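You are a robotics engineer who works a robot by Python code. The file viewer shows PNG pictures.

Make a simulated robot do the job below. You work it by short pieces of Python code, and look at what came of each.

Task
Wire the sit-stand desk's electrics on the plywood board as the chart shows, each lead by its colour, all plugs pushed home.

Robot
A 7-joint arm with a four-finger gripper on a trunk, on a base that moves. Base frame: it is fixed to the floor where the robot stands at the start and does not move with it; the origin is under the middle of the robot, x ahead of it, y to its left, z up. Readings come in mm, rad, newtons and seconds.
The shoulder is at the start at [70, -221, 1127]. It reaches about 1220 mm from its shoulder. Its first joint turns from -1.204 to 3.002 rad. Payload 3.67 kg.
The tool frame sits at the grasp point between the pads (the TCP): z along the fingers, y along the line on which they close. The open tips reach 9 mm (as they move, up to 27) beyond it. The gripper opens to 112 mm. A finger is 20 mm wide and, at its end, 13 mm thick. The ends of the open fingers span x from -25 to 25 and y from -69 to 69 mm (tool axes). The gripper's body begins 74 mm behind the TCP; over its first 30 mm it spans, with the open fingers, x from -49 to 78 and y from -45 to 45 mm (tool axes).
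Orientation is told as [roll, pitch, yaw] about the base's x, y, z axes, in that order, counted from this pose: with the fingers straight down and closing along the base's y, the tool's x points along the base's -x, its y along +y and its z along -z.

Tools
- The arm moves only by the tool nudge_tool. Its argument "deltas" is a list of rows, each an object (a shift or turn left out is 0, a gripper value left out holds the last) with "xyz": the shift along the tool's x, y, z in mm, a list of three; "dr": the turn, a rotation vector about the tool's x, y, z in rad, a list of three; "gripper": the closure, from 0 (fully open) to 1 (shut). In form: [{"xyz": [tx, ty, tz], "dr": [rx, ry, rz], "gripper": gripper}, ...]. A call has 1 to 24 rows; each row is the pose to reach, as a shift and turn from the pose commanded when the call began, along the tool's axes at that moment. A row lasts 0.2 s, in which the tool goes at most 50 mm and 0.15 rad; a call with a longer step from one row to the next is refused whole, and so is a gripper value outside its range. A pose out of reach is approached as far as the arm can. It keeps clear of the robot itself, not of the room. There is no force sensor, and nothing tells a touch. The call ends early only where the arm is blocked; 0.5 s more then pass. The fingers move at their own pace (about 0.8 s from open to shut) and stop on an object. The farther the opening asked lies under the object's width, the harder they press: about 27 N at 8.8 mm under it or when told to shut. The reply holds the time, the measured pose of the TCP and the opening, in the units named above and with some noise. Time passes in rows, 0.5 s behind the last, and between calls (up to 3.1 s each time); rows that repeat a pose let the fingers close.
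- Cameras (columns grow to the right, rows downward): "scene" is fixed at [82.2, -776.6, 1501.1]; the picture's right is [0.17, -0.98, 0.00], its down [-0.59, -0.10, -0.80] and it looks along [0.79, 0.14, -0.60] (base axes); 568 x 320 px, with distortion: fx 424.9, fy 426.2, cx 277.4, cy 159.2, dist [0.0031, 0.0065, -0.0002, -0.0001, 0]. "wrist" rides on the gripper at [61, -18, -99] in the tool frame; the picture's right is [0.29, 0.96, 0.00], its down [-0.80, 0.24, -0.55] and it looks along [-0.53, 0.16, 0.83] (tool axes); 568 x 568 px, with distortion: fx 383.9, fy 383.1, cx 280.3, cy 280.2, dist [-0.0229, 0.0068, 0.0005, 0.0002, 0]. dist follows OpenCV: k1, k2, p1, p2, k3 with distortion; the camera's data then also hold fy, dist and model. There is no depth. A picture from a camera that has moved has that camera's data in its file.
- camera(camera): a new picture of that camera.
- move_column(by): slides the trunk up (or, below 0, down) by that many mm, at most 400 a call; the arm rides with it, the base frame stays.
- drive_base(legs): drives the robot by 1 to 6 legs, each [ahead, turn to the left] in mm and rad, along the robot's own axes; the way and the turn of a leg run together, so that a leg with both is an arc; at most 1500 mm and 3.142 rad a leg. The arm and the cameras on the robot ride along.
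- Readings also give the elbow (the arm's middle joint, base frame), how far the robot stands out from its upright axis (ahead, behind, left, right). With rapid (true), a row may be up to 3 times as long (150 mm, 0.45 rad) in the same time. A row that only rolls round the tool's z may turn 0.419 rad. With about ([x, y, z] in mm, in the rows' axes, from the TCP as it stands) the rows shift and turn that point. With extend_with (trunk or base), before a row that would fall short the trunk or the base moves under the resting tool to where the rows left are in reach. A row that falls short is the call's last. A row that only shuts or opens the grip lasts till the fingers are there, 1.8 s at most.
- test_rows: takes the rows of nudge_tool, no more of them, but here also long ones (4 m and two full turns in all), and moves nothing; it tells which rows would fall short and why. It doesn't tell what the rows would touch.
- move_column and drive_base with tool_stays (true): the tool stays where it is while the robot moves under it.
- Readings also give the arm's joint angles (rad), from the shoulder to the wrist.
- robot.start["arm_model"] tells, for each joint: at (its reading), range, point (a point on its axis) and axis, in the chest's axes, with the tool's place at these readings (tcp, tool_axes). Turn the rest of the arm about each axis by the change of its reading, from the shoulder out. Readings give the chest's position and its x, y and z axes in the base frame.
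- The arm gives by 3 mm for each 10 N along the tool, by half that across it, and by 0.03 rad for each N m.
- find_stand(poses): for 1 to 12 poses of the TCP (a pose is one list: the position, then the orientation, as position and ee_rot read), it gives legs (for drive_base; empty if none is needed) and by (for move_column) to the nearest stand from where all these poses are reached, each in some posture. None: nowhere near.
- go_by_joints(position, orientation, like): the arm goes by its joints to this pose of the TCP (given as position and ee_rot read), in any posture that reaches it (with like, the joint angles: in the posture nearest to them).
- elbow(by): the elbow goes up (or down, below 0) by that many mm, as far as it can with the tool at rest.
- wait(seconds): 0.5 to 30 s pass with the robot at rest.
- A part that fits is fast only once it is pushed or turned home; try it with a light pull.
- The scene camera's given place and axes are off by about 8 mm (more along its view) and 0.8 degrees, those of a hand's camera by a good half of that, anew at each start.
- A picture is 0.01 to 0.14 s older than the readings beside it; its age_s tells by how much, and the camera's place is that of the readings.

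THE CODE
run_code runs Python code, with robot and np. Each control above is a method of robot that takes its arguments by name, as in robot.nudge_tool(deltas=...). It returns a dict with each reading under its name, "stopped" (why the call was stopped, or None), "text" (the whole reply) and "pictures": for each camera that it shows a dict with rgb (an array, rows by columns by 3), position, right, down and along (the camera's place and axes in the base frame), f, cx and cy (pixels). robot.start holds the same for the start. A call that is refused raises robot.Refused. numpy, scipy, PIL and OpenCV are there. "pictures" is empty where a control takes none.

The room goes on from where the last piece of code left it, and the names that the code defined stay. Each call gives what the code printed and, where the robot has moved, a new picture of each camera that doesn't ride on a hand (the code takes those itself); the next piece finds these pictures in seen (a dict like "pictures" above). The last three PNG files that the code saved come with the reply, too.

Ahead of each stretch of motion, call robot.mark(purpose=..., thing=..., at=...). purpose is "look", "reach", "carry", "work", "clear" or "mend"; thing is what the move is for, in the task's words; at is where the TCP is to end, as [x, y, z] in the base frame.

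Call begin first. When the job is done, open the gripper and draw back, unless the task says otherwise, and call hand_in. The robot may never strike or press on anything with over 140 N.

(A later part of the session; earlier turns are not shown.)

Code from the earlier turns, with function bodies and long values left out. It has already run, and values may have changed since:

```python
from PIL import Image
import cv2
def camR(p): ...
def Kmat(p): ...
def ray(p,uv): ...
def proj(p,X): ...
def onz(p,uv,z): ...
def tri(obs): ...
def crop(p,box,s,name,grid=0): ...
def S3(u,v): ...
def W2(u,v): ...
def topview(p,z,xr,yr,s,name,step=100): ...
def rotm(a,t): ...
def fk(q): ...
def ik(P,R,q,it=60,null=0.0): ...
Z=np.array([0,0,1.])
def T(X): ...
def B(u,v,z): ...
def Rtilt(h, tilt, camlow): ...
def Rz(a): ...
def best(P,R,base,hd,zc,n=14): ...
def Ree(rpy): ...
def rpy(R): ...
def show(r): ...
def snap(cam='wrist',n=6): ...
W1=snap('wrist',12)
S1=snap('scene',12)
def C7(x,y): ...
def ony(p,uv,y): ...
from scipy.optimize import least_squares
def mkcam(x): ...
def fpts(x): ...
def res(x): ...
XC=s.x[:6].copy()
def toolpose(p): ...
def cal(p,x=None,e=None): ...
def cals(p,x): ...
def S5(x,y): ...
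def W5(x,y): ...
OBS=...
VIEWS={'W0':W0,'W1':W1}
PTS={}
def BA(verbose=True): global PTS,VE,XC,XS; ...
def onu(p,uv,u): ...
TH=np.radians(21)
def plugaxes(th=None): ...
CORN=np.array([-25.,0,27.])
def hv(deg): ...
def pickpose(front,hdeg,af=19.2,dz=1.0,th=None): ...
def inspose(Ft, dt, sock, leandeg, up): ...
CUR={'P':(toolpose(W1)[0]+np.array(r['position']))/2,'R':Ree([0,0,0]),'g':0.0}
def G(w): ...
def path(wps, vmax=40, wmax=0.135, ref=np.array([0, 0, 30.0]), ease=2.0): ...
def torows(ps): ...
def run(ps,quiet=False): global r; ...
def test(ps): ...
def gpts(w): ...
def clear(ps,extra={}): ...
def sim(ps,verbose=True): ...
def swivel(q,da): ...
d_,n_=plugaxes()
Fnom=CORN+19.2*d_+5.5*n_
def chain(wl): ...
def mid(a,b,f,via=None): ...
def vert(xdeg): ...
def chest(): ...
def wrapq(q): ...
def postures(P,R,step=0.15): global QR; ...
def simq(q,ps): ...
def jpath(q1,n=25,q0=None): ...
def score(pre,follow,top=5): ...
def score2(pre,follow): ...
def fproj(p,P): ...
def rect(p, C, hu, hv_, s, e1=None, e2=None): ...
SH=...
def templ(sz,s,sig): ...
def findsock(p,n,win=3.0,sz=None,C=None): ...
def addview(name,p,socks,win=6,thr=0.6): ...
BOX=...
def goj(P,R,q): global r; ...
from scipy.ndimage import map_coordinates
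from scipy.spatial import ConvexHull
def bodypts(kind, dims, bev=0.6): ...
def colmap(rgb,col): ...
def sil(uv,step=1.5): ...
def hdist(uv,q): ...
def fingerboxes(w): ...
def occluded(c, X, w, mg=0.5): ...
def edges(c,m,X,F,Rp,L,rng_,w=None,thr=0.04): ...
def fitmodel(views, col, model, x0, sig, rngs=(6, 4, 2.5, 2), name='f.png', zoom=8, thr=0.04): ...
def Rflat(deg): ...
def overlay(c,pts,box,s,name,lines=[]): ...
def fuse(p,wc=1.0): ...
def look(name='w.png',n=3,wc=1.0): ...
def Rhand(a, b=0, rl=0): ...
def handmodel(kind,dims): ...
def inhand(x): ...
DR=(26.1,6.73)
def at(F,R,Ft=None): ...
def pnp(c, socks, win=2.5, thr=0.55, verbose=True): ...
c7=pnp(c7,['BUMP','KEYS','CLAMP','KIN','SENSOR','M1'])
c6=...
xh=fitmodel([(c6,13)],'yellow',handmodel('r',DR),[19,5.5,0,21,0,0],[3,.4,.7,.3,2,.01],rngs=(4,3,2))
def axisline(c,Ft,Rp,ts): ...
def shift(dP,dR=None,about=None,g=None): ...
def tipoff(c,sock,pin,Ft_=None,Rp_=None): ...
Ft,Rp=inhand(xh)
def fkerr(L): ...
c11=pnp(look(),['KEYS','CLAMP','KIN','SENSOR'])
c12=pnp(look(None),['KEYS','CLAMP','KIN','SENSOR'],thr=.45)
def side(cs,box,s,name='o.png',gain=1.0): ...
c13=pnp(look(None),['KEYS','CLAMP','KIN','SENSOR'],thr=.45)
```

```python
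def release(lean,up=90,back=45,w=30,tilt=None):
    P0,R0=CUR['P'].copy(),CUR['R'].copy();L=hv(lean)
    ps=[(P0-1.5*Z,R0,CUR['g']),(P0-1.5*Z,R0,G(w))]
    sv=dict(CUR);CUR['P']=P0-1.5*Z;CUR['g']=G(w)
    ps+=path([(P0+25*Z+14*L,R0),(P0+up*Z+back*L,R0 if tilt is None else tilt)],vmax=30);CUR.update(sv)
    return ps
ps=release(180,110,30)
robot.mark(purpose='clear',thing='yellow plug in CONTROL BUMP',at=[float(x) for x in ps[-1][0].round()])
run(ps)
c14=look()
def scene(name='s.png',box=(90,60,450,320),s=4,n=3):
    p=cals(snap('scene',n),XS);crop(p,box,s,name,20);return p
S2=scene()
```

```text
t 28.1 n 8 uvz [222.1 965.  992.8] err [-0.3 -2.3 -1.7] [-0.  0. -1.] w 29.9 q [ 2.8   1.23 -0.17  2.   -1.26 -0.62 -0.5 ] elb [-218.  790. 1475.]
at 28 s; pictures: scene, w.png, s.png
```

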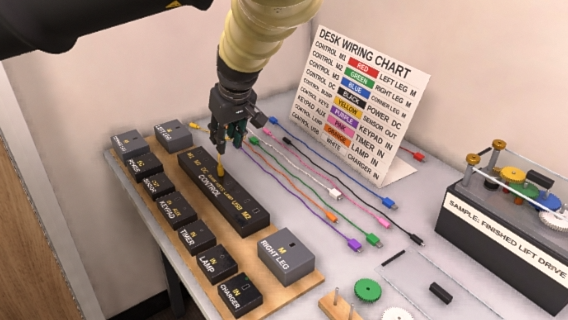

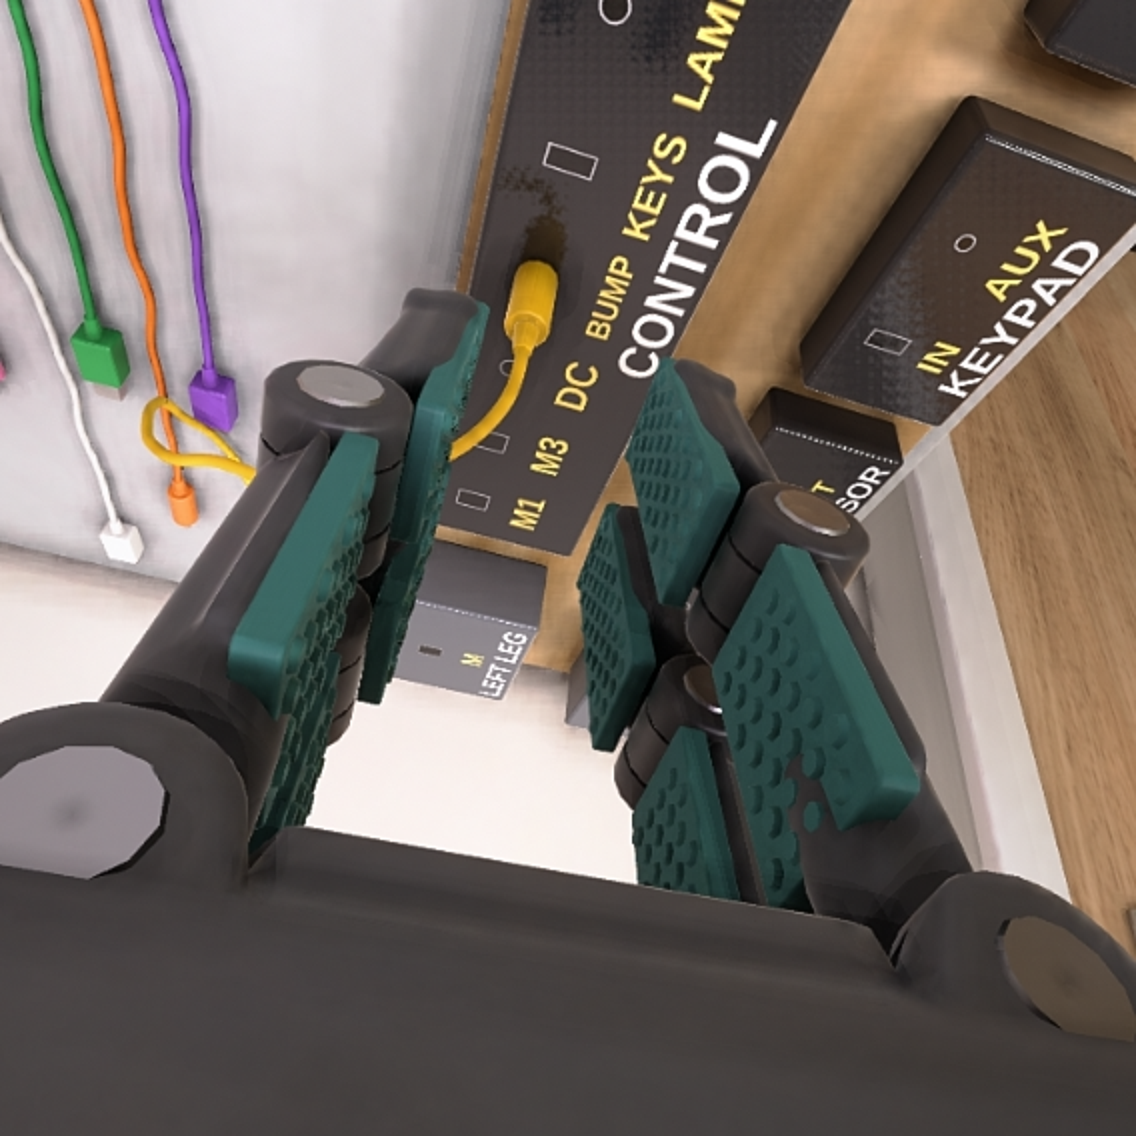

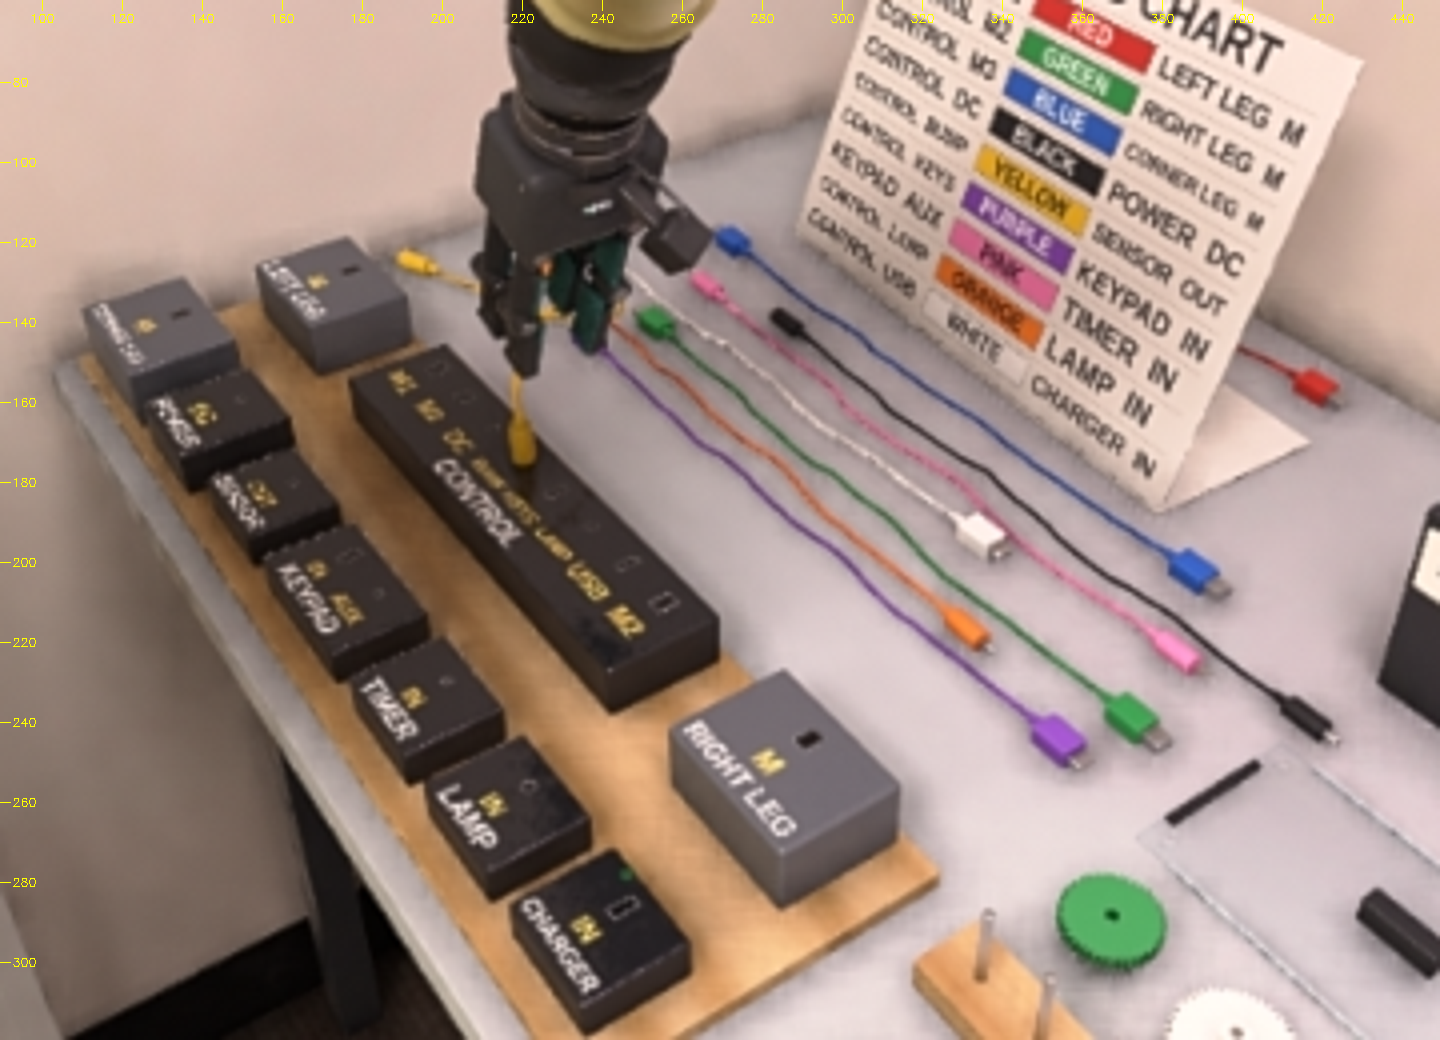

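```python
addview('W14',c14['raw'],['KEYS','KIN','AUX','M1','M3','LLEG','CLAMP'],4,.55)
BA(False);print(XC,{k:T(PTS[k]).round(1) for k in('BUMP','M1','KIN','SENSOR')})
CV={k:cal(VIEWS[k],e=VE[k]) for k in VIEWS}
def tablemodel(kind,dims=None):
    if dims is None: return lambda x,c:(B(*x[:3]),Rflat(x[3]),kind,x[4:])
    return lambda x,c:(B(*x[:3]),Rflat(x[3]),kind,dims)
xp=fitmodel([(CV['W3'],None),(CV['W5'],None)],'purple',tablemodel('f'),[-72,1103,807,180,26,9.5,7],[6,6,1.5,6,3,2,2],name='f1.png',rngs=(8,6,4,2.5,2))
xg=fitmodel([(CV['W4'],None),(CV['W5'],None)],'green',tablemodel('f'),[-84,1148,807,180,26,9.5,7],[6,6,1.5,6,3,2,2],name='f2.png',rngs=(8,6,4,2.5,2))
SC=cals(S1,XS);S2=cals(snap('scene',4),XS)
crop(S2,(175,110,255,160),14,'s.png',10)
```

```text
W14 KEYS 0.83 [-0.34 -0.64]
W14 KIN 0.77 [-0.77  0.24]
W14 AUX 0.74 [-0.55  0.3 ]
W14 M1 0.73 [-1.18 -1.14]
W14 M3 -- 0.29
W14 LLEG -- 0.24
W14 CLAMP -- None
[ 0.697  3.368 -2.121 -0.006 -0.003  0.006] {'BUMP': array([278.9, 968.5, 847.8]), 'M1': array([398.7, 968.8, 847.8]), 'KIN': array([269.3, 845.2, 837.8]), 'SENSOR': array([354.4, 845.5, 837.7])}
fit [ -71.14 1106.44  806.59  179.26   25.34    8.64    6.68] n [72, 84] rms px 0.21
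fit [ -83.97 1150.91  805.51  180.41   24.53    8.65    6.88] n [72, 78] rms px 0.44
at 28 s; pictures: f1.png, f2.png, s.png
```

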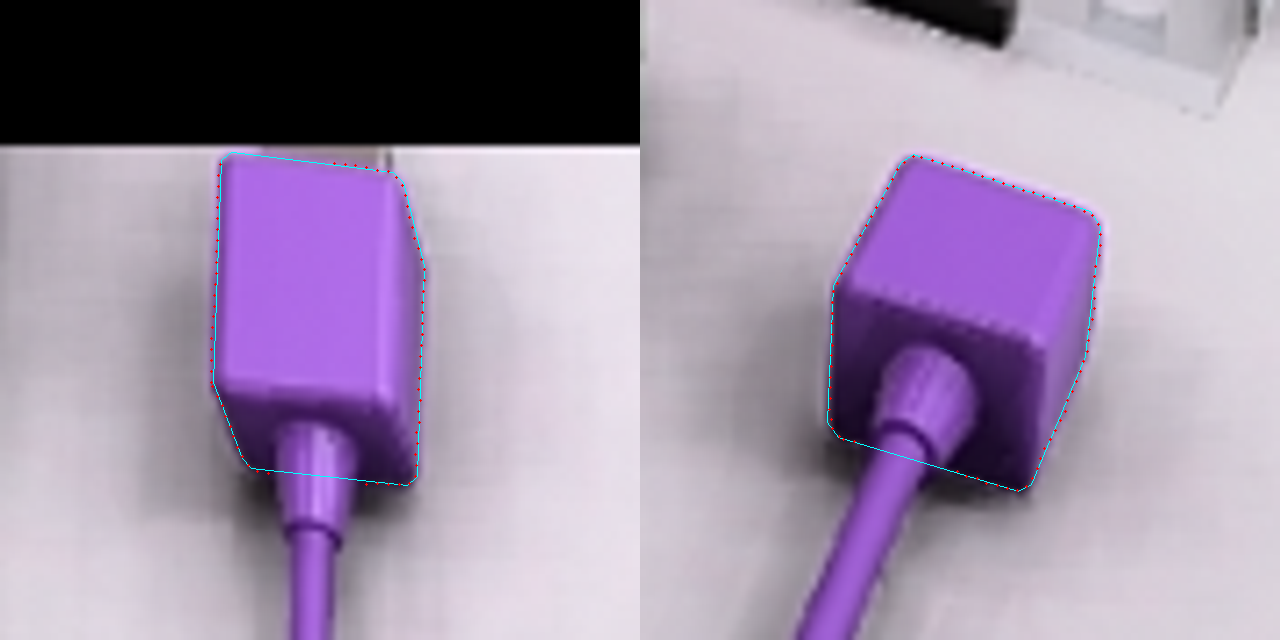

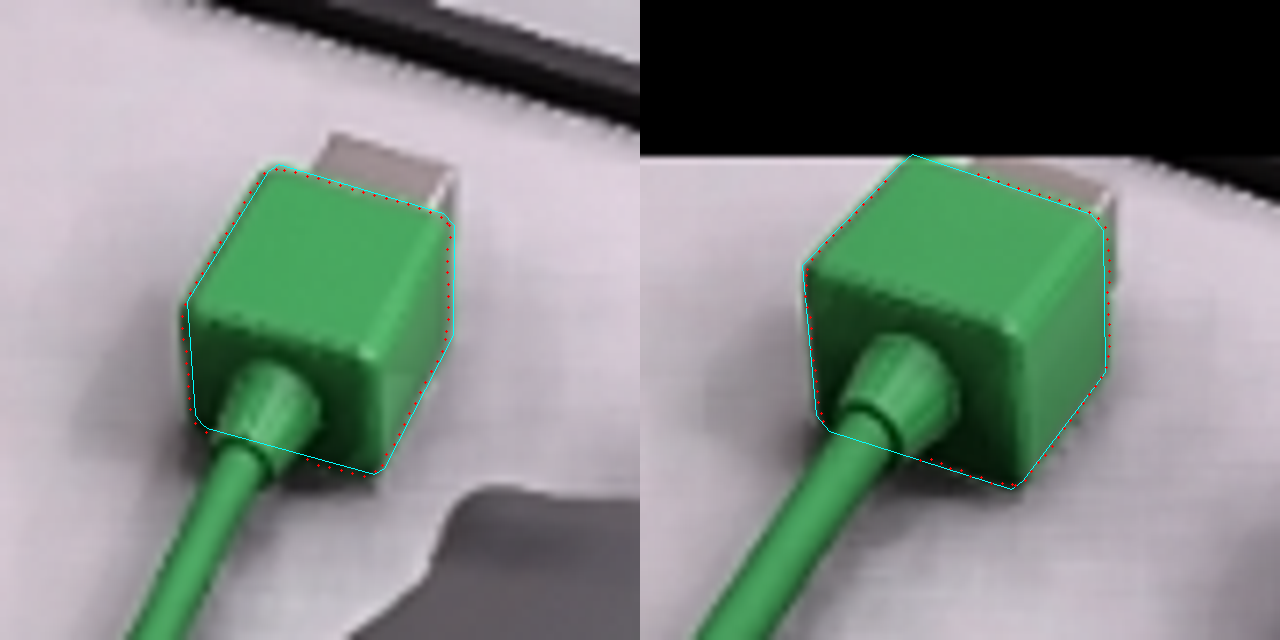

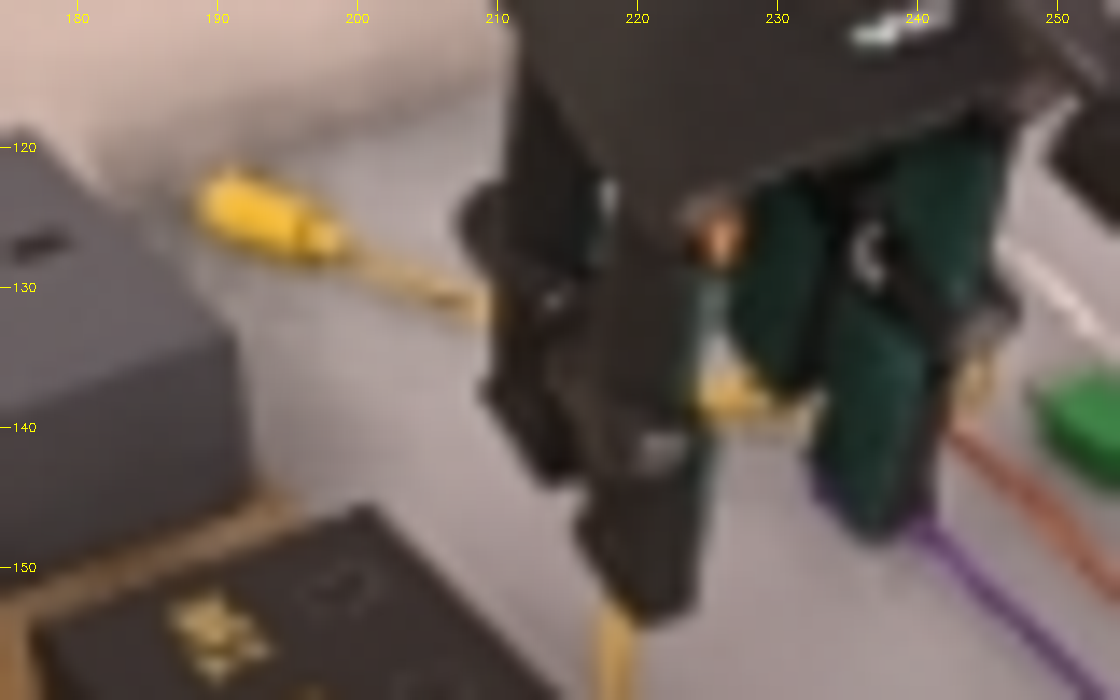

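```python
def C14(x,y): return (175+x/14-.5,110+y/14-.5)
for uv,z in [((205,198),806.5),((260,213),806.5),((310,230),806.5),((345,243),806),((480,303),803)]:print(T(onz(S2,C14(*uv),z)))
print('was',T(onz(SC,OBS['S']['yL'],806.5)))
print('loop',[ (T(X).round(),e) for X,e in [tri([(S2,C14(985,370)),(CV['W14'],W2(148,425))])]])
pk=pickpose(B(597,1031,0),-27);pre=(pk[0]+55*Z,pk[1]);clear([(*pk,G(30))])
for lean in (0,-45,-90):
    ins=inspose(Fnom,d_,PTS['SENSOR'],lean,0);print('lean',lean);clear([(*ins,1)])
    qc=score(pre,[[pk],[at(B(570,1030,870),Rtilt(hv(-27),60,False)),at(B(450,920,930),Rtilt(hv(lean/2),10,False)),ins]],3)
    jp,E=jpath(qc[0]);clear(jp);print(np.array([T(p+R@CORN) for p,R,g in jp[::4]]).round(),E[:,0].max())
```

```text
[ 610.71  1036.534  806.5  ]
[ 597.649 1043.683  806.5  ]
[ 584.579 1049.49   806.5  ]
[ 575.848 1053.637  806.   ]
[ 540.623 1068.255  803.   ]
was [ 573.071 1035.781  806.5  ]
loop [(array([ 399., 1110.,  847.]), [3.67, 3.67])]
rows 1 clear {'table': (1.0, 0), 'board': (14.9, 0), 'lleg': (19.5, 0), 'wallL': (15.1, 0)}
lean 0
rows 1 clear {'table': (39.0, 0), 'board': (27.0, 0), 'front': (5.9, 0), 'power': (1.0, 0)}
0.43 [ 1.37  0.83  1.09  1.07  0.16 -0.95  1.07] mg 0.32 j6 0.31 dq 0.17 elbow u 30..429 zmin 1199 end [ 2.05 -0.08 -0.17  1.86 -0.18 -0.47  2.5 ]
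0.22 [ 1.27  0.86  1.3   1.07 -0.02 -0.94  1.17] mg 0.13 j6 0.37 dq 0.21 elbow u 3..363 zmin 1174 end [ 2.07  0.1  -0.02  1.86 -0.64 -0.54  2.87]
-0.34 [ 1.16  0.87  1.52  1.07 -0.2  -0.95  1.27] mg 0.00 j6 0.53 dq 0.25 elbow u -22..328 zmin 1147 end [ 2.07  0.2   0.06  1.86 -0.82 -0.61  3.  ]
rows 25 clear {'lleg': (27.6, 24), 'wallL': (15.1, 24)}
[[ 256.  965.  979.]
 [ 276. 1019.  977.]
 [ 322. 1054.  969.]
 [ 385. 1069.  951.]
 [ 457. 1066.  924.]
 [ 526. 1052.  892.]
 [ 580. 1040.  856.]] 67.84954724574231
lean -45
rows 1 clear {'table': (39.0, 0), 'board': (27.0, 0), 'front': (1.9, 0), 'power': (0.9, 0)}
-0.13 [ 1.22  0.87  1.4   1.07 -0.1  -0.94  1.21] mg 0.01 j6 0.62 dq 0.20 elbow u -3..293 zmin 1162 end [ 2.08  0.28  0.15  2.04 -1.61 -0.63  2.99]
-0.15 [ 1.11  0.87  1.62  1.07 -0.29 -0.96  1.31] mg 0.11 j6 0.76 dq 0.20 elbow u -30..109 zmin 1135 end [ 1.87  0.73  0.61  2.04 -1.84 -1.15  2.89]
-0.24 [ 0.99  0.86  1.83  1.07 -0.46 -0.99  1.4 ] mg 0.20 j6 0.85 dq 0.20 elbow u -49..49 zmin 1107 end [ 1.61  0.91  0.98  2.04 -1.96 -1.41  2.8 ]
rows 25 clear {'lleg': (27.6, 24), 'wallL': (15.1, 24)}
[[ 256.  965.  979.]
 [ 290. 1023.  984.]
 [ 348. 1058.  978.]
 [ 418. 1070.  961.]
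 [ 489. 1063.  932.]
 [ 547. 1049.  897.]
 [ 580. 1040.  856.]] 44.01102510398592
lean -90
rows 1 clear {'table': (39.0, 0), 'board': (27.0, 0), 'front': (1.9, 0), 'power': (26.1, 0)}
0.7 [ 1.27  0.86  1.3   1.07 -0.02 -0.94  1.17] mg 0.25 j6 0.47 dq 0.27 elbow u 14..223 zmin 1175 end [ 2.1   0.43  0.15  2.19 -2.29 -0.67  2.75]
0.63 [ 1.16  0.87  1.51  1.07 -0.2  -0.95  1.26] mg 0.32 j6 0.83 dq 0.16 elbow u -14..61 zmin 1148 end [ 1.93  0.83  0.51  2.19 -2.23 -1.03  2.37]
0.29 [ 1.05  0.87  1.73  1.07 -0.38 -0.97  1.36] mg 0.32 j6 0.89 dq 0.15 elbow u -39..52 zmin 1121 end [ 1.66  1.02  0.87  2.19 -2.27 -1.24  2.18]
rows 25 clear {'lleg': (27.6, 24), 'wallL': (15.1, 24)}
[[ 256.  965.  979.]
 [ 286. 1022.  981.]
 [ 339. 1057.  975.]
 [ 407. 1070.  957.]
 [ 478. 1064.  929.]
 [ 540. 1050.  895.]
 [ 580. 1040.  856.]] 50.95382513912029
at 28 s; pictures: none, as the robot has not moved
```

```python
pk=pickpose(B(609,1037,0),-25);pre=(pk[0]+55*Z-16*hv(-25),pk[1]);clear([(*pk,G(26))])
ins=inspose(Fnom,d_,PTS['SENSOR'],-90,0)
qc=score(pre,[[pk],[at(B(570,1030,870),Rtilt(hv(-27),60,False)),at(B(450,920,930),Rtilt(hv(-50),10,False)),ins]],3)
jp,E=jpath(qc[0]);clear(jp)
robot.mark(purpose='reach',thing='yellow lead, left plug',at=[float(x) for x in pk[0].round()])
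goj(pre[0],pre[1],qc[0])
c15=look();S2=scene()
```

```text
rows 1 clear {'table': (1.0, 0), 'board': (21.1, 0), 'lleg': (29.8, 0), 'wallL': (4.9, 0)}
0.86 [ 1.24  0.87  1.36  1.06 -0.05 -0.92  1.2 ] mg 0.32 j6 0.67 dq 0.22 elbow u 5..159 zmin 1166 end [ 2.06  0.58  0.26  2.19 -2.25 -0.8   2.59]
0.53 [ 1.13  0.88  1.57  1.06 -0.24 -0.94  1.29] mg 0.32 j6 0.86 dq 0.16 elbow u -20..64 zmin 1140 end [ 1.85  0.91  0.63  2.19 -2.24 -1.11  2.29]
0.18 [ 1.02  0.87  1.79  1.06 -0.42 -0.96  1.38] mg 0.32 j6 0.91 dq 0.14 elbow u -47..56 zmin 1112 end [ 1.58  1.06  0.98  2.19 -2.28 -1.28  2.14]
rows 25 clear {'lleg': (39.3, 24), 'wallL': (18.5, 24)}
t 34.8 uvz [ 562.8 1058.5  888.4] err [ 0.4 -0.2 -0.6] [3. 1. 5.] w 29.9 q [ 1.24  0.87  1.37  1.05 -0.06 -0.93  1.21] elb [  46.  881. 1198.]
at 35 s; pictures: scene, w.png, s.png
```

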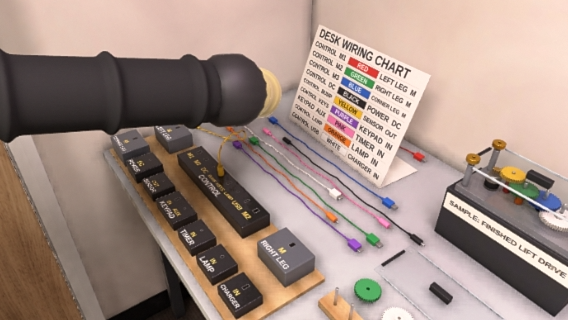

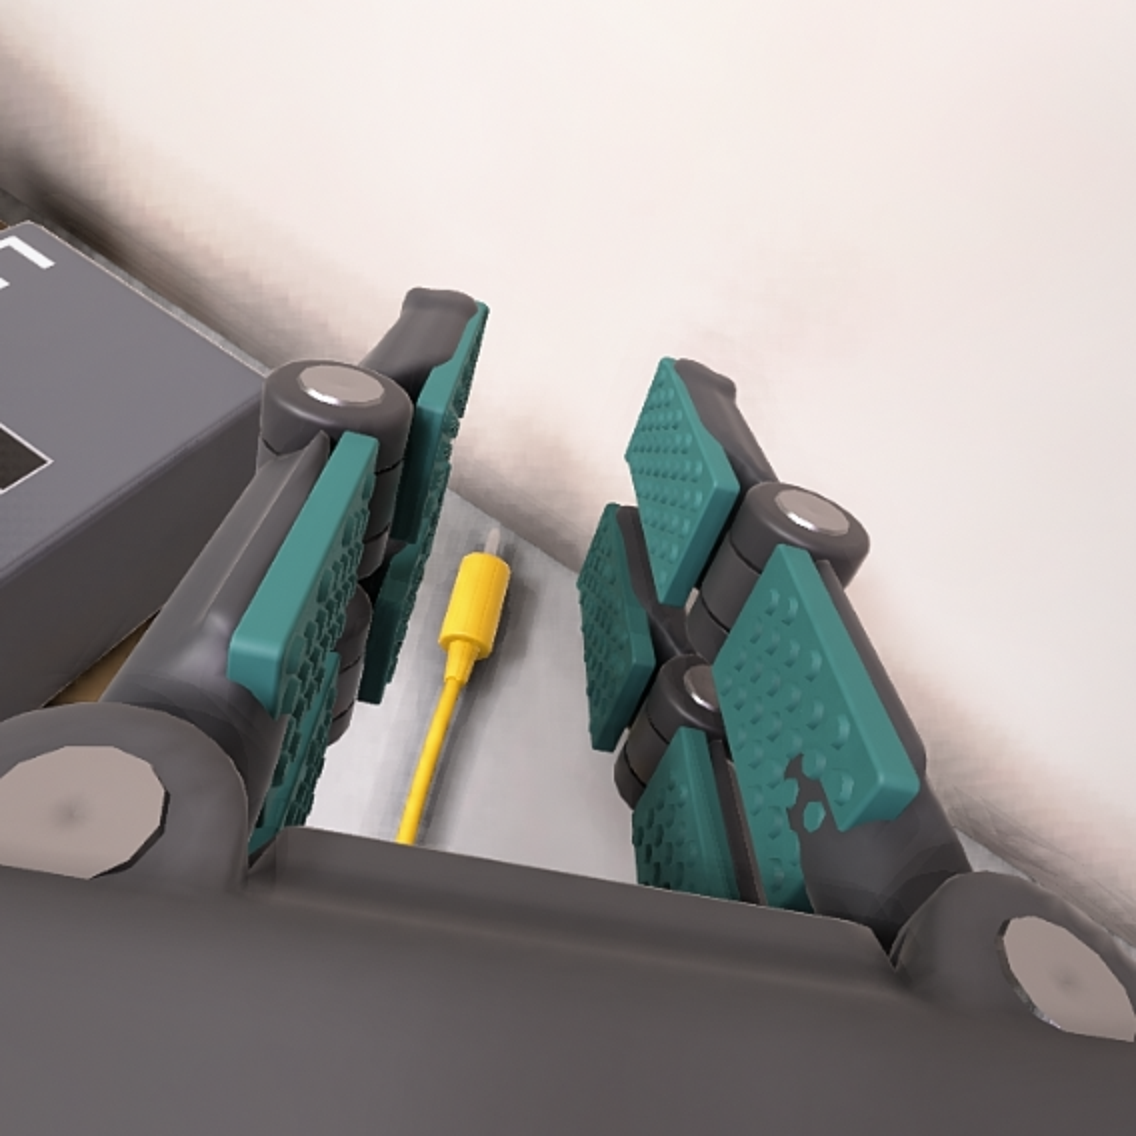

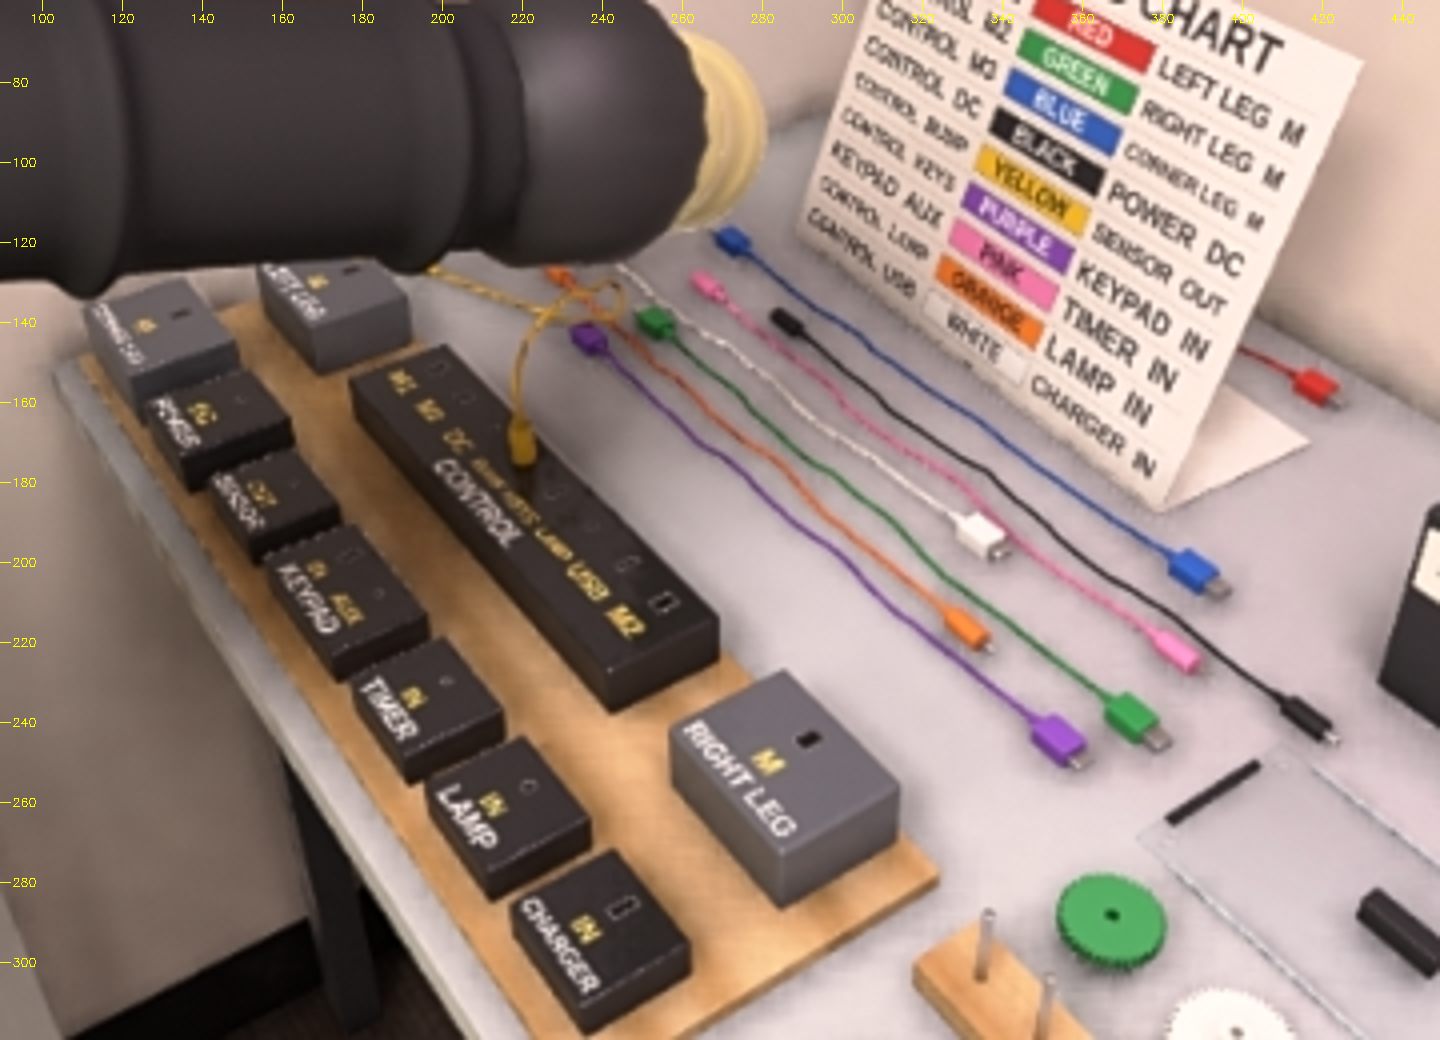

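```python
ZT=800.3
def guess(c,uvf,uvr,z=None):
    z=ZT+6.5 if z is None else z
    f=T(onz(c,W2(*uvf),z));b=T(onz(c,W2(*uvr),z));return [f[0],f[1],z,np.degrees(np.arctan2(f[1]-b[1],f[0]-b[0]))]
x=fitmodel([(c15,30)],'yellow',tablemodel('r',DR),guess(c15,(487,566),(463,647)),[5,5,.3,8])
for uv in [(450,490),(578,570),(950,828),(1130,930)]:print(T(onz(c15,W2(*uv),ZT)))
```

```text
fit [ 606.21 1037.42  806.83  -21.4 ] n [59] rms px 0.31
[ 626.52  1012.381  800.3  ]
[ 628.123 1058.121  800.3  ]
[ 625.019 1185.323  800.3  ]
[ 630.2   1241.668  800.3  ]
at 35 s; pictures: f.png
```

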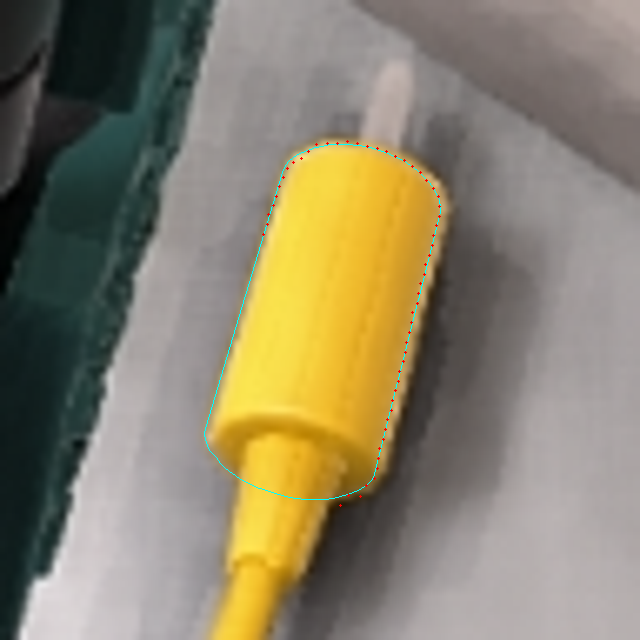

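```python
from scipy.ndimage import shift as nshift, gaussian_filter
def chromashift(rgb,box):
    a=cv2.cvtColor(rgb,cv2.COLOR_RGB2YCrCb).astype('f')[box[1]:box[3],box[0]:box[2]]
    Y=gaussian_filter(a[...,0],1.2);C=-a[...,2];Y=Y-gaussian_filter(Y,4);C=C-gaussian_filter(C,4);b=[]
    for dx in np.arange(-1.5,1.51,.125):
        for dy in np.arange(-1.5,1.51,.125):b.append((np.corrcoef(nshift(C,(dy,dx))[4:-4,4:-4].ravel(),Y[4:-4,4:-4].ravel())[0,1],dx,dy))
    return max(b)
print(chromashift(c7['rgb'],(330,95,395,190)),chromashift(c14['rgb'],(240,175,305,275)),chromashift(W1['rgb'],(215,100,270,180)))
a=cv2.cvtColor(c15['rgb'],cv2.COLOR_RGB2YCrCb)
print(a[302,218:258,0]);print(a[302,218:258,2])
```

```text
(np.float64(0.7955545017722411), np.float64(0.0), np.float64(0.0)) (np.float64(0.9471108441136575), np.float64(0.0), np.float64(0.0)) (np.float64(0.9484535154892269), np.float64(0.0), np.float64(0.0))
[147 145 142 140 137 135 174 212 212 215 216 216 216 215 213 211 207 200 201 198 192 188 185 182 173 181 174 166 161 156 150 154 165  75  44  51  74  72  74
  80]
[127 127 127 127 125 113  91  68  54  50  50  50  50  50  50  50  49  48  48  48  48  48  48  50  51  52  54  57  60  64  69  77  91 108 120 125 126 126 125
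 125]
at 35 s; pictures: none, as the robot has not moved
```

```python
def edges(c,m,X,F,Rp,L,rng_,w=None,thr=0.04,fine=False):
    uv=fproj(c,X);p,n=sil(uv)
    rel=fproj(c,F+np.array([[x,q*np.cos(a),q*np.sin(a)] for x,q in((-L,4.2),(-L-10,3)) for a in np.linspace(0,6.28,12)])@Rp.T)
    ok=hdist(rel,p)>1.0
    if w is not None:
        h=ConvexHull(uv).vertices;A=uv[h];Bq=np.roll(A,-1,0);XA=X[h];XB=np.roll(XA,-1,0);e=Bq-A
        tt=np.clip(((p[:,None]-A)*e).sum(2)/(e*e).sum(1),0,1);dd=np.linalg.norm(A+tt[...,None]*e-p[:,None],axis=2);i=dd.argmin(1);ti=tt[np.arange(len(p)),i][:,None]
        ok&=~occluded(c,XA[i]*(1-ti)+XB[i]*ti,w+0.5,0.3)
    t=np.arange(-rng_,rng_+.01,.25);q=p[:,None]+t[None,:,None]*n[:,None];tg=t[2:-2]
    pr=map_coordinates(m,[q[...,1],q[...,0]],order=3,mode='nearest');g=-(pr[:,4:]-pr[:,:-4])
    if fine:
        ok&=g.max(1)>thr*.6;y=cv2.cvtColor(c['rgb'],cv2.COLOR_RGB2YCrCb).astype('f');g=0
        for k in range(3):
            pr=map_coordinates(y[...,k],[q[...,1],q[...,0]],order=3,mode='nearest');g=g+(pr[:,4:]-pr[:,:-4])**2
        g=np.sqrt(g);thr=6
    i=(g*np.exp(-.5*(tg/rng_)**2)).argmax(1);gi=g[np.arange(len(p)),i];ok&=(gi>thr)&(i>0)&(i<len(tg)-1)&(p.min(1)>2)&(p.max(1)<565)
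    wgt=np.clip(g-0.6*gi[:,None],0,None)*(np.abs(tg[None]-tg[i][:,None])<1.1)+1e-12;te=(wgt*tg).sum(1)/wgt.sum(1)
    return (p+te[:,None]*n)[ok]
def fitmodel(views,col,model,x0,sig,rngs=(6,4,2.5),name='f.png',thr=0.04,size=560):
    x=np.array(x0,float);x0=x.copy();ms=[colmap(c['rgb'],col) for c,w in views];sig=np.array(sig,float)
    def pts(x,c):
        F,Rp,k,dm=model(x,c);return F+bodypts(k,dm)@Rp.T,F,Rp,dm[0]
    for rg,fine in [(a,False) for a in rngs]+[(2.0,True),(1.75,True)]:
        Es=[edges(c,m,*pts(x,c),rg,w,thr,fine) for (c,w),m in zip(views,ms)]
        def f(x):
            e=np.concatenate([hdist(fproj(c,pts(x,c)[0]),E)/0.7 for (c,w),E in zip(views,Es)]);return np.r_[np.sign(e)*np.sqrt(np.log1p(e*e)),(x-x0)/sig]
        s=least_squares(f,x,x_scale=sig);x=s.x
    ims=[];er=[]
    for (c,w),E in zip(views,Es):
        uv=fproj(c,pts(x,c)[0]);ce=uv.mean(0).round().astype(int);hw=int(np.ptp(uv,axis=0).max()/2+24);b=(ce[0]-hw,ce[1]-hw,ce[0]+hw,ce[1]+hw);zz=size/(2*hw);er+=list(hdist(uv,E))
        im=c['rgb'];gm=min(1,max(.55,np.log(.45)/np.log(im[max(0,b[1]):b[3],max(0,b[0]):b[2]].mean()/255)))
        a=np.array(Image.fromarray((255*(im/255.)**gm).astype('uint8')).crop(b).resize((size,size),Image.BICUBIC));to=lambda q:((q-np.array(b[:2])+.5)*zz-.5)
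        cv2.polylines(a,[to(uv[ConvexHull(uv).vertices]).round().astype(np.int32)],True,(0,255,255),1)
        _,F,Rp_,L=pts(x,c)
        for q in to(fproj(c,np.array([F+t*Rp_[:,0] for t in(8,11,14,-L-10)]))):cv2.drawMarker(a,tuple(int(v) for v in q.round()),(0,255,255),cv2.MARKER_CROSS,7,1)
        for q in to(E):cv2.circle(a,tuple(int(v) for v in q.round()),1,(255,0,0) if col not in('red','orange','pink') else (0,0,255),-1)
        ims.append(a)
    if name:Image.fromarray(np.hstack(ims)).save(name)
    print('fit',x.round(2),'n',[len(E) for E in Es],'med px',round(float(np.median(np.abs(er))),2))
    return x
x5=fitmodel([(CV['W5'],30)],'yellow',tablemodel('r'),[74,1045,ZT+6.5,180,26,6.7],[5,5,.01,5,2,1],name='f1.png')
DR=tuple(x5[4:6])
x=fitmodel([(c15,30)],'yellow',tablemodel('r',DR),guess(c15,(487,566),(463,647)),[5,5,.05,8],name='f2.png')
print(fitmodel([(c6,13.9)],'yellow',handmodel('r',DR),[19,5.8,0,21,0,0],[3,.2,.7,.3,2,.01],rngs=(4,3),name='f3.png'),xh)
Image.fromarray(np.hstack([np.array(Image.open('f%d.png'%i)) for i in(1,2,3)])).save('f.png')
import os
for i in(1,2,3):os.remove('f%d.png'%i)
```

```text
fit [  75.11 1044.72  806.8   179.19   26.27    6.88] n [109] med px 0.13
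fit [ 606.58 1037.7   806.8   -21.76] n [69] med px 0.11
fit [19.2   5.83 -0.41 21.03 -0.31  0.  ] n [53] med px 0.18
[19.196  5.832 -0.405 21.028 -0.306  0.   ] [19.1    5.978 -0.648 21.083  0.529 -0.   ]
at 35 s; pictures: f.png
```

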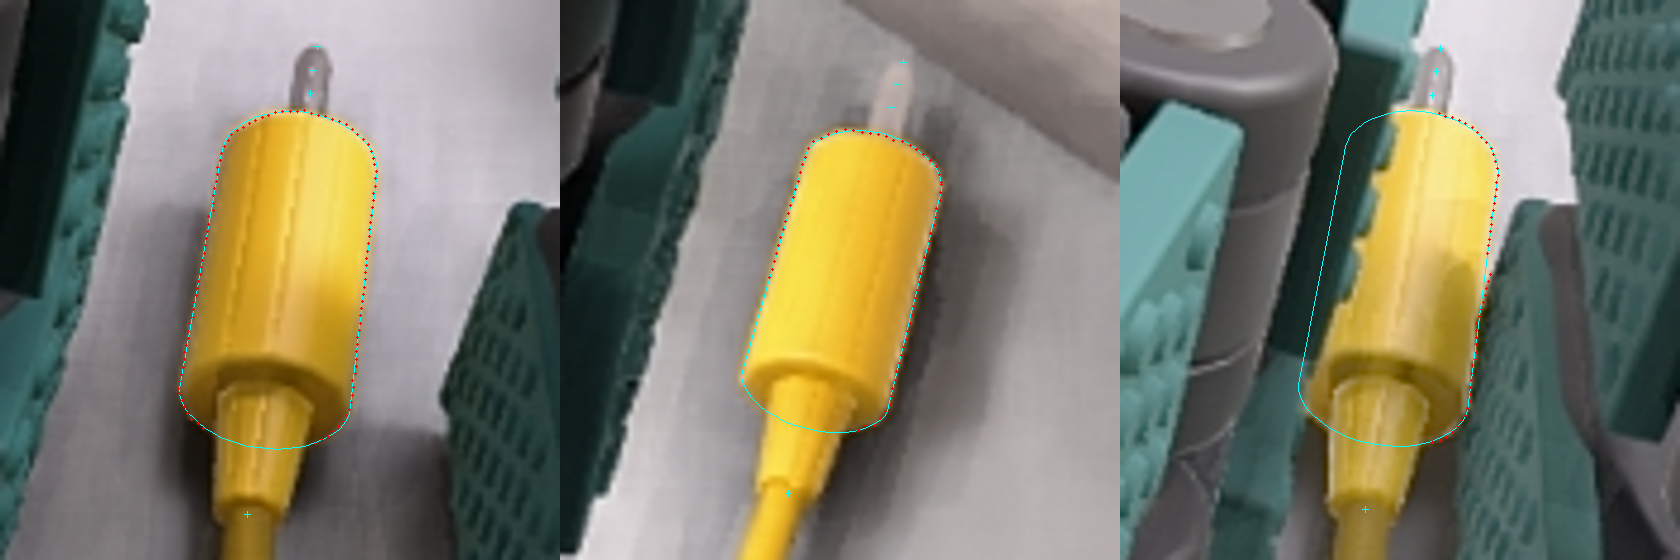

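```python
ZT=800.0;ZA=806.9;DR=(26.2,6.9);Fnom=CORN+19.2*d_+5.9*n_
BOX['wallL']=(626,900,-500,2000,3000)
def grasp(x,af=19.2,dz=1.2,w=26,th=None,yawoff=0,side=0,go=True):
    Pg,Rg=pickpose(B(x[0],x[1],0),x[3]+yawoff,af=af,dz=dz,th=th);Pg=Pg+side*Rg[:,1]
    h=(CUR['P']-Pg)@Z
    ps=path([(Pg+min(20,h*.5)*Z,Rg,G(w)),(Pg,Rg,G(w))],vmax=20);clear(ps)
    if go:run(ps+[(Pg,Rg,G(w)),(Pg,Rg,1.0)])
    return Pg,Rg
def measure(c,col,kind,dims,x=None,sh=.25,sa=.4,name='f.png',th=None):
    # plug still lying on the table: its height and pitch follow from the hand's pose
    d,n=plugaxes();C=c['Pt']+c['Rt']@CORN;dw=c['Rt']@d;nw=c['Rt']@n;h=(ZA-C[2]-19.2*dw[2])/nw[2];a=np.degrees(TH)-np.degrees(np.arcsin(dw[2]))
    print('prior h,a',round(h,2),round(a,2))
    return fitmodel([(c,c['w'])],col,handmodel(kind,dims),[19.2,h,-.3,a,0,0] if x is None else x,[4,sh,.7,sa,1.5,.5],rngs=(5,3.5,2.5),name=name)
Pg,Rg=grasp(x,w=24)
c16=look()
xh=measure(c16,'yellow','r',DR)
```

```text
rows 5 clear {'table': (1.2, 4), 'board': (21.4, 4), 'lleg': (30.3, 3), 'wallL': (13.1, 4)}
t 36.9 n 7 uvz [ 572.9 1051.7  836.1] err [-0.8  0.9  1.9] [ 0. -3.  1.] w 14.0 q [ 1.17  0.82  1.38  1.01 -0.01 -0.87  1.14] elb [  60.  877. 1172.] 
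prior h,a 4.5 21.09
fit [18.5   4.56 -0.17 21.16  1.1   0.01] n [55] med px 0.26
at 37 s; pictures: scene, w.png, f.png
```

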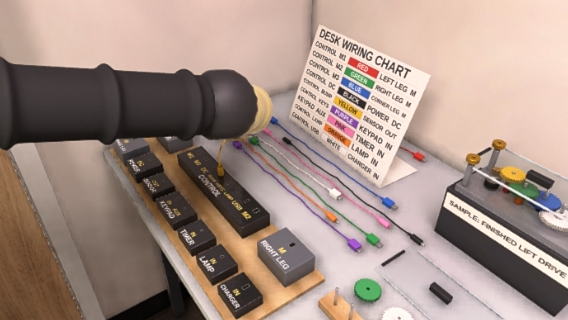

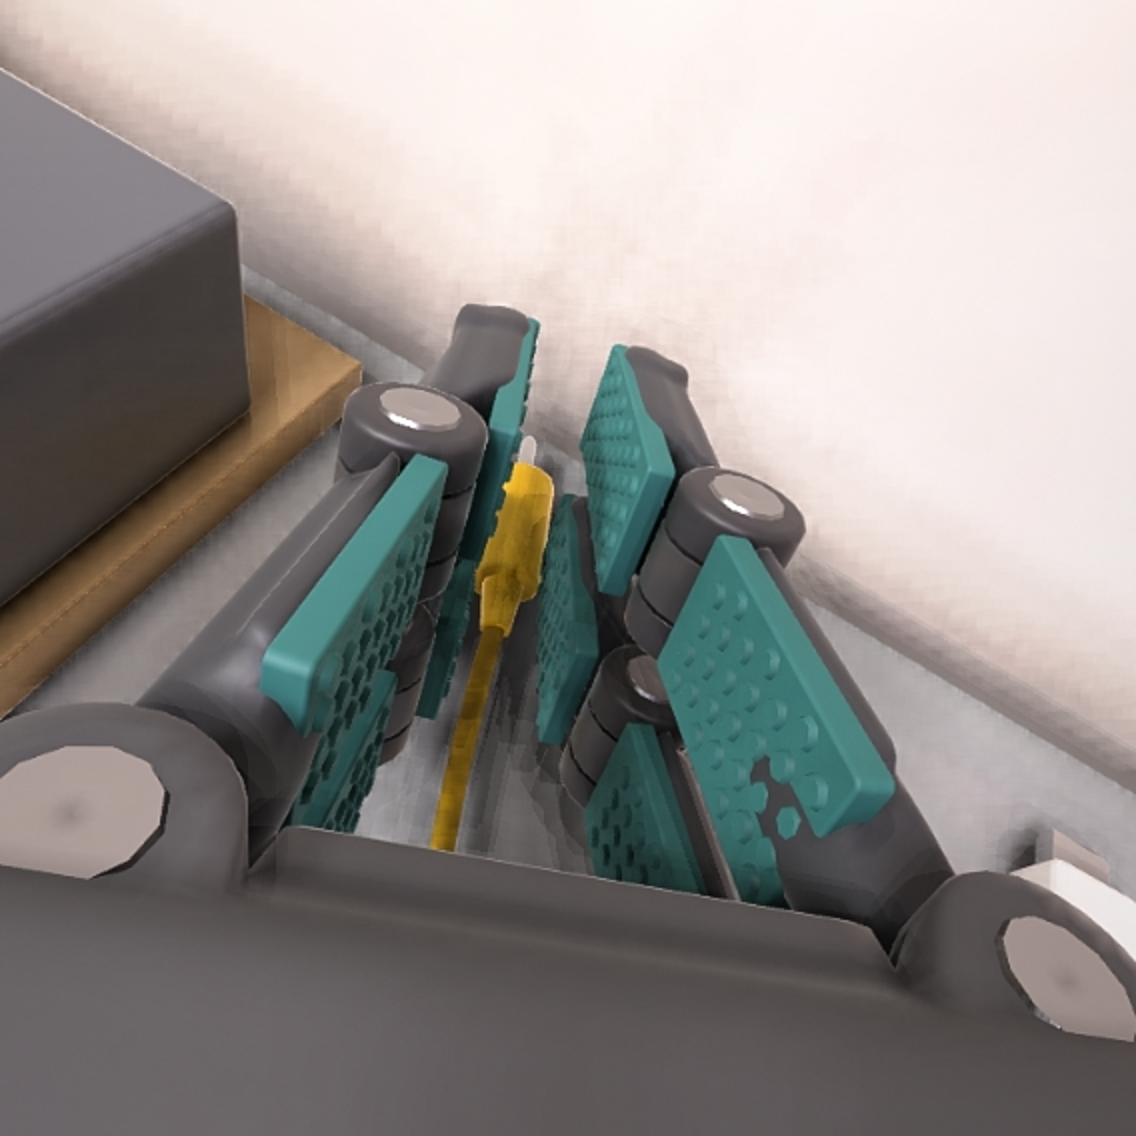

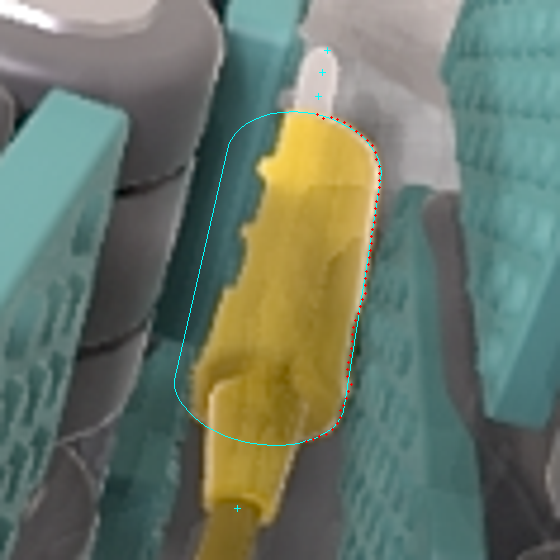

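```python
xh[2]-=.25;Ft,Rp=inhand(xh)
def carry(wl,sock,lean,up,thing,vmax=32,wmax=0.125,go=True):
    Pi,Ri=inspose(Ft,Rp[:,0],PTS[sock],lean,up)
    ps=path(wl+[(Pi+22*Z,Ri),(Pi,Ri)],vmax=vmax,wmax=wmax);clear(ps[2:]);qs=sim(ps)
    if go:
        robot.mark(purpose='carry',thing=thing,at=[float(x) for x in (Pi-up*Z).round()])
        run(ps+[ps[-1]])
    return ps
ps=carry([at(B(590,1040,860),Rtilt(hv(-24),62,False)),at(B(500,940,935),Rtilt(hv(-50),22,False)),at(B(400,860,915),Rtilt(hv(-80),-12,False))],'SENSOR',-90,20,'yellow lead, plug for SENSOR OUT',go=False)
print(np.array([T(p+R@Ft) for p,R,g in ps[::2]]).round())
```

```text
rows 18 clear {'front': (21.0, 17), 'power': (28.0, 17), 'wallL': (27.2, 0)}
sim q end [ 2.1   0.57  0.26  2.21 -2.18 -0.81  2.55] min [ 1.18  0.57  0.25  1.02 -2.18 -0.86  1.16] max [ 2.21  0.91  1.37  2.22 -0.02 -0.73  2.55] e 0.0 elbow [ 156.  853. 1519.]
[[ 604. 1038.  813.]
 [ 588. 1040.  861.]
 [ 563. 1024.  893.]
 [ 537.  988.  919.]
 [ 508.  950.  933.]
 [ 480.  923.  934.]
 [ 451.  896.  930.]
 [ 418.  872.  922.]
 [ 377.  853.  905.]
 [ 354.  845.  866.]]
at 37 s; pictures: none, as the robot has not moved
```

```python
def plugbox(n): p=T(PTS[n]);BOX['p'+n]=(p[0]-7,p[0]+7,p[1]-9,p[1]+9,p[2]+40)
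plugbox('BUMP')
ps=carry([at(B(590,1040,860),Rtilt(hv(-24),62,False)),at(B(500,940,935),Rtilt(hv(-50),22,False)),at(B(400,860,915),Rtilt(hv(-80),-12,False))],'SENSOR',-90,20,'yellow lead, plug for SENSOR OUT')
c17=look()
c17=pnp(c17,list(SH),win=3)
X,ax=tipoff(c17,'SENSOR',14)
side([c16,c17],(225,170,305,320),6,gain=1.3)
S2=scene()
```

```text
rows 18 clear {'front': (21.0, 17), 'power': (28.0, 17), 'wallL': (27.2, 0)}
sim q end [ 2.1   0.57  0.26  2.21 -2.18 -0.81  2.55] min [ 1.18  0.57  0.25  1.02 -2.18 -0.86  1.16] max [ 2.21  0.91  1.37  2.22 -0.02 -0.73  2.55] e 0.0 elbow [ 156.  853. 1519.]
t 41.3 n 21 uvz [353.7 817.4 892.8] err [-1.8  0.5  0.4] [0. 5. 0.] w 14.0 q [ 2.08  0.64  0.31  2.21 -2.19 -0.87  2.5 ] elb [ 125.  866. 1500.] 
pnp ['KEYS', 'KIN', 'POWER'] shift [-1.06  1.7  -0.5 ] [-1.1  1.7 -2.9] res [ 0.1  0.2  0.3 -1.6 -0.8  0.3]
tip [-1.73  1.82  5.32] axis [ 0.007  0.    -1.   ]
at 42 s; pictures: scene, w.png, o.png, s.png
```

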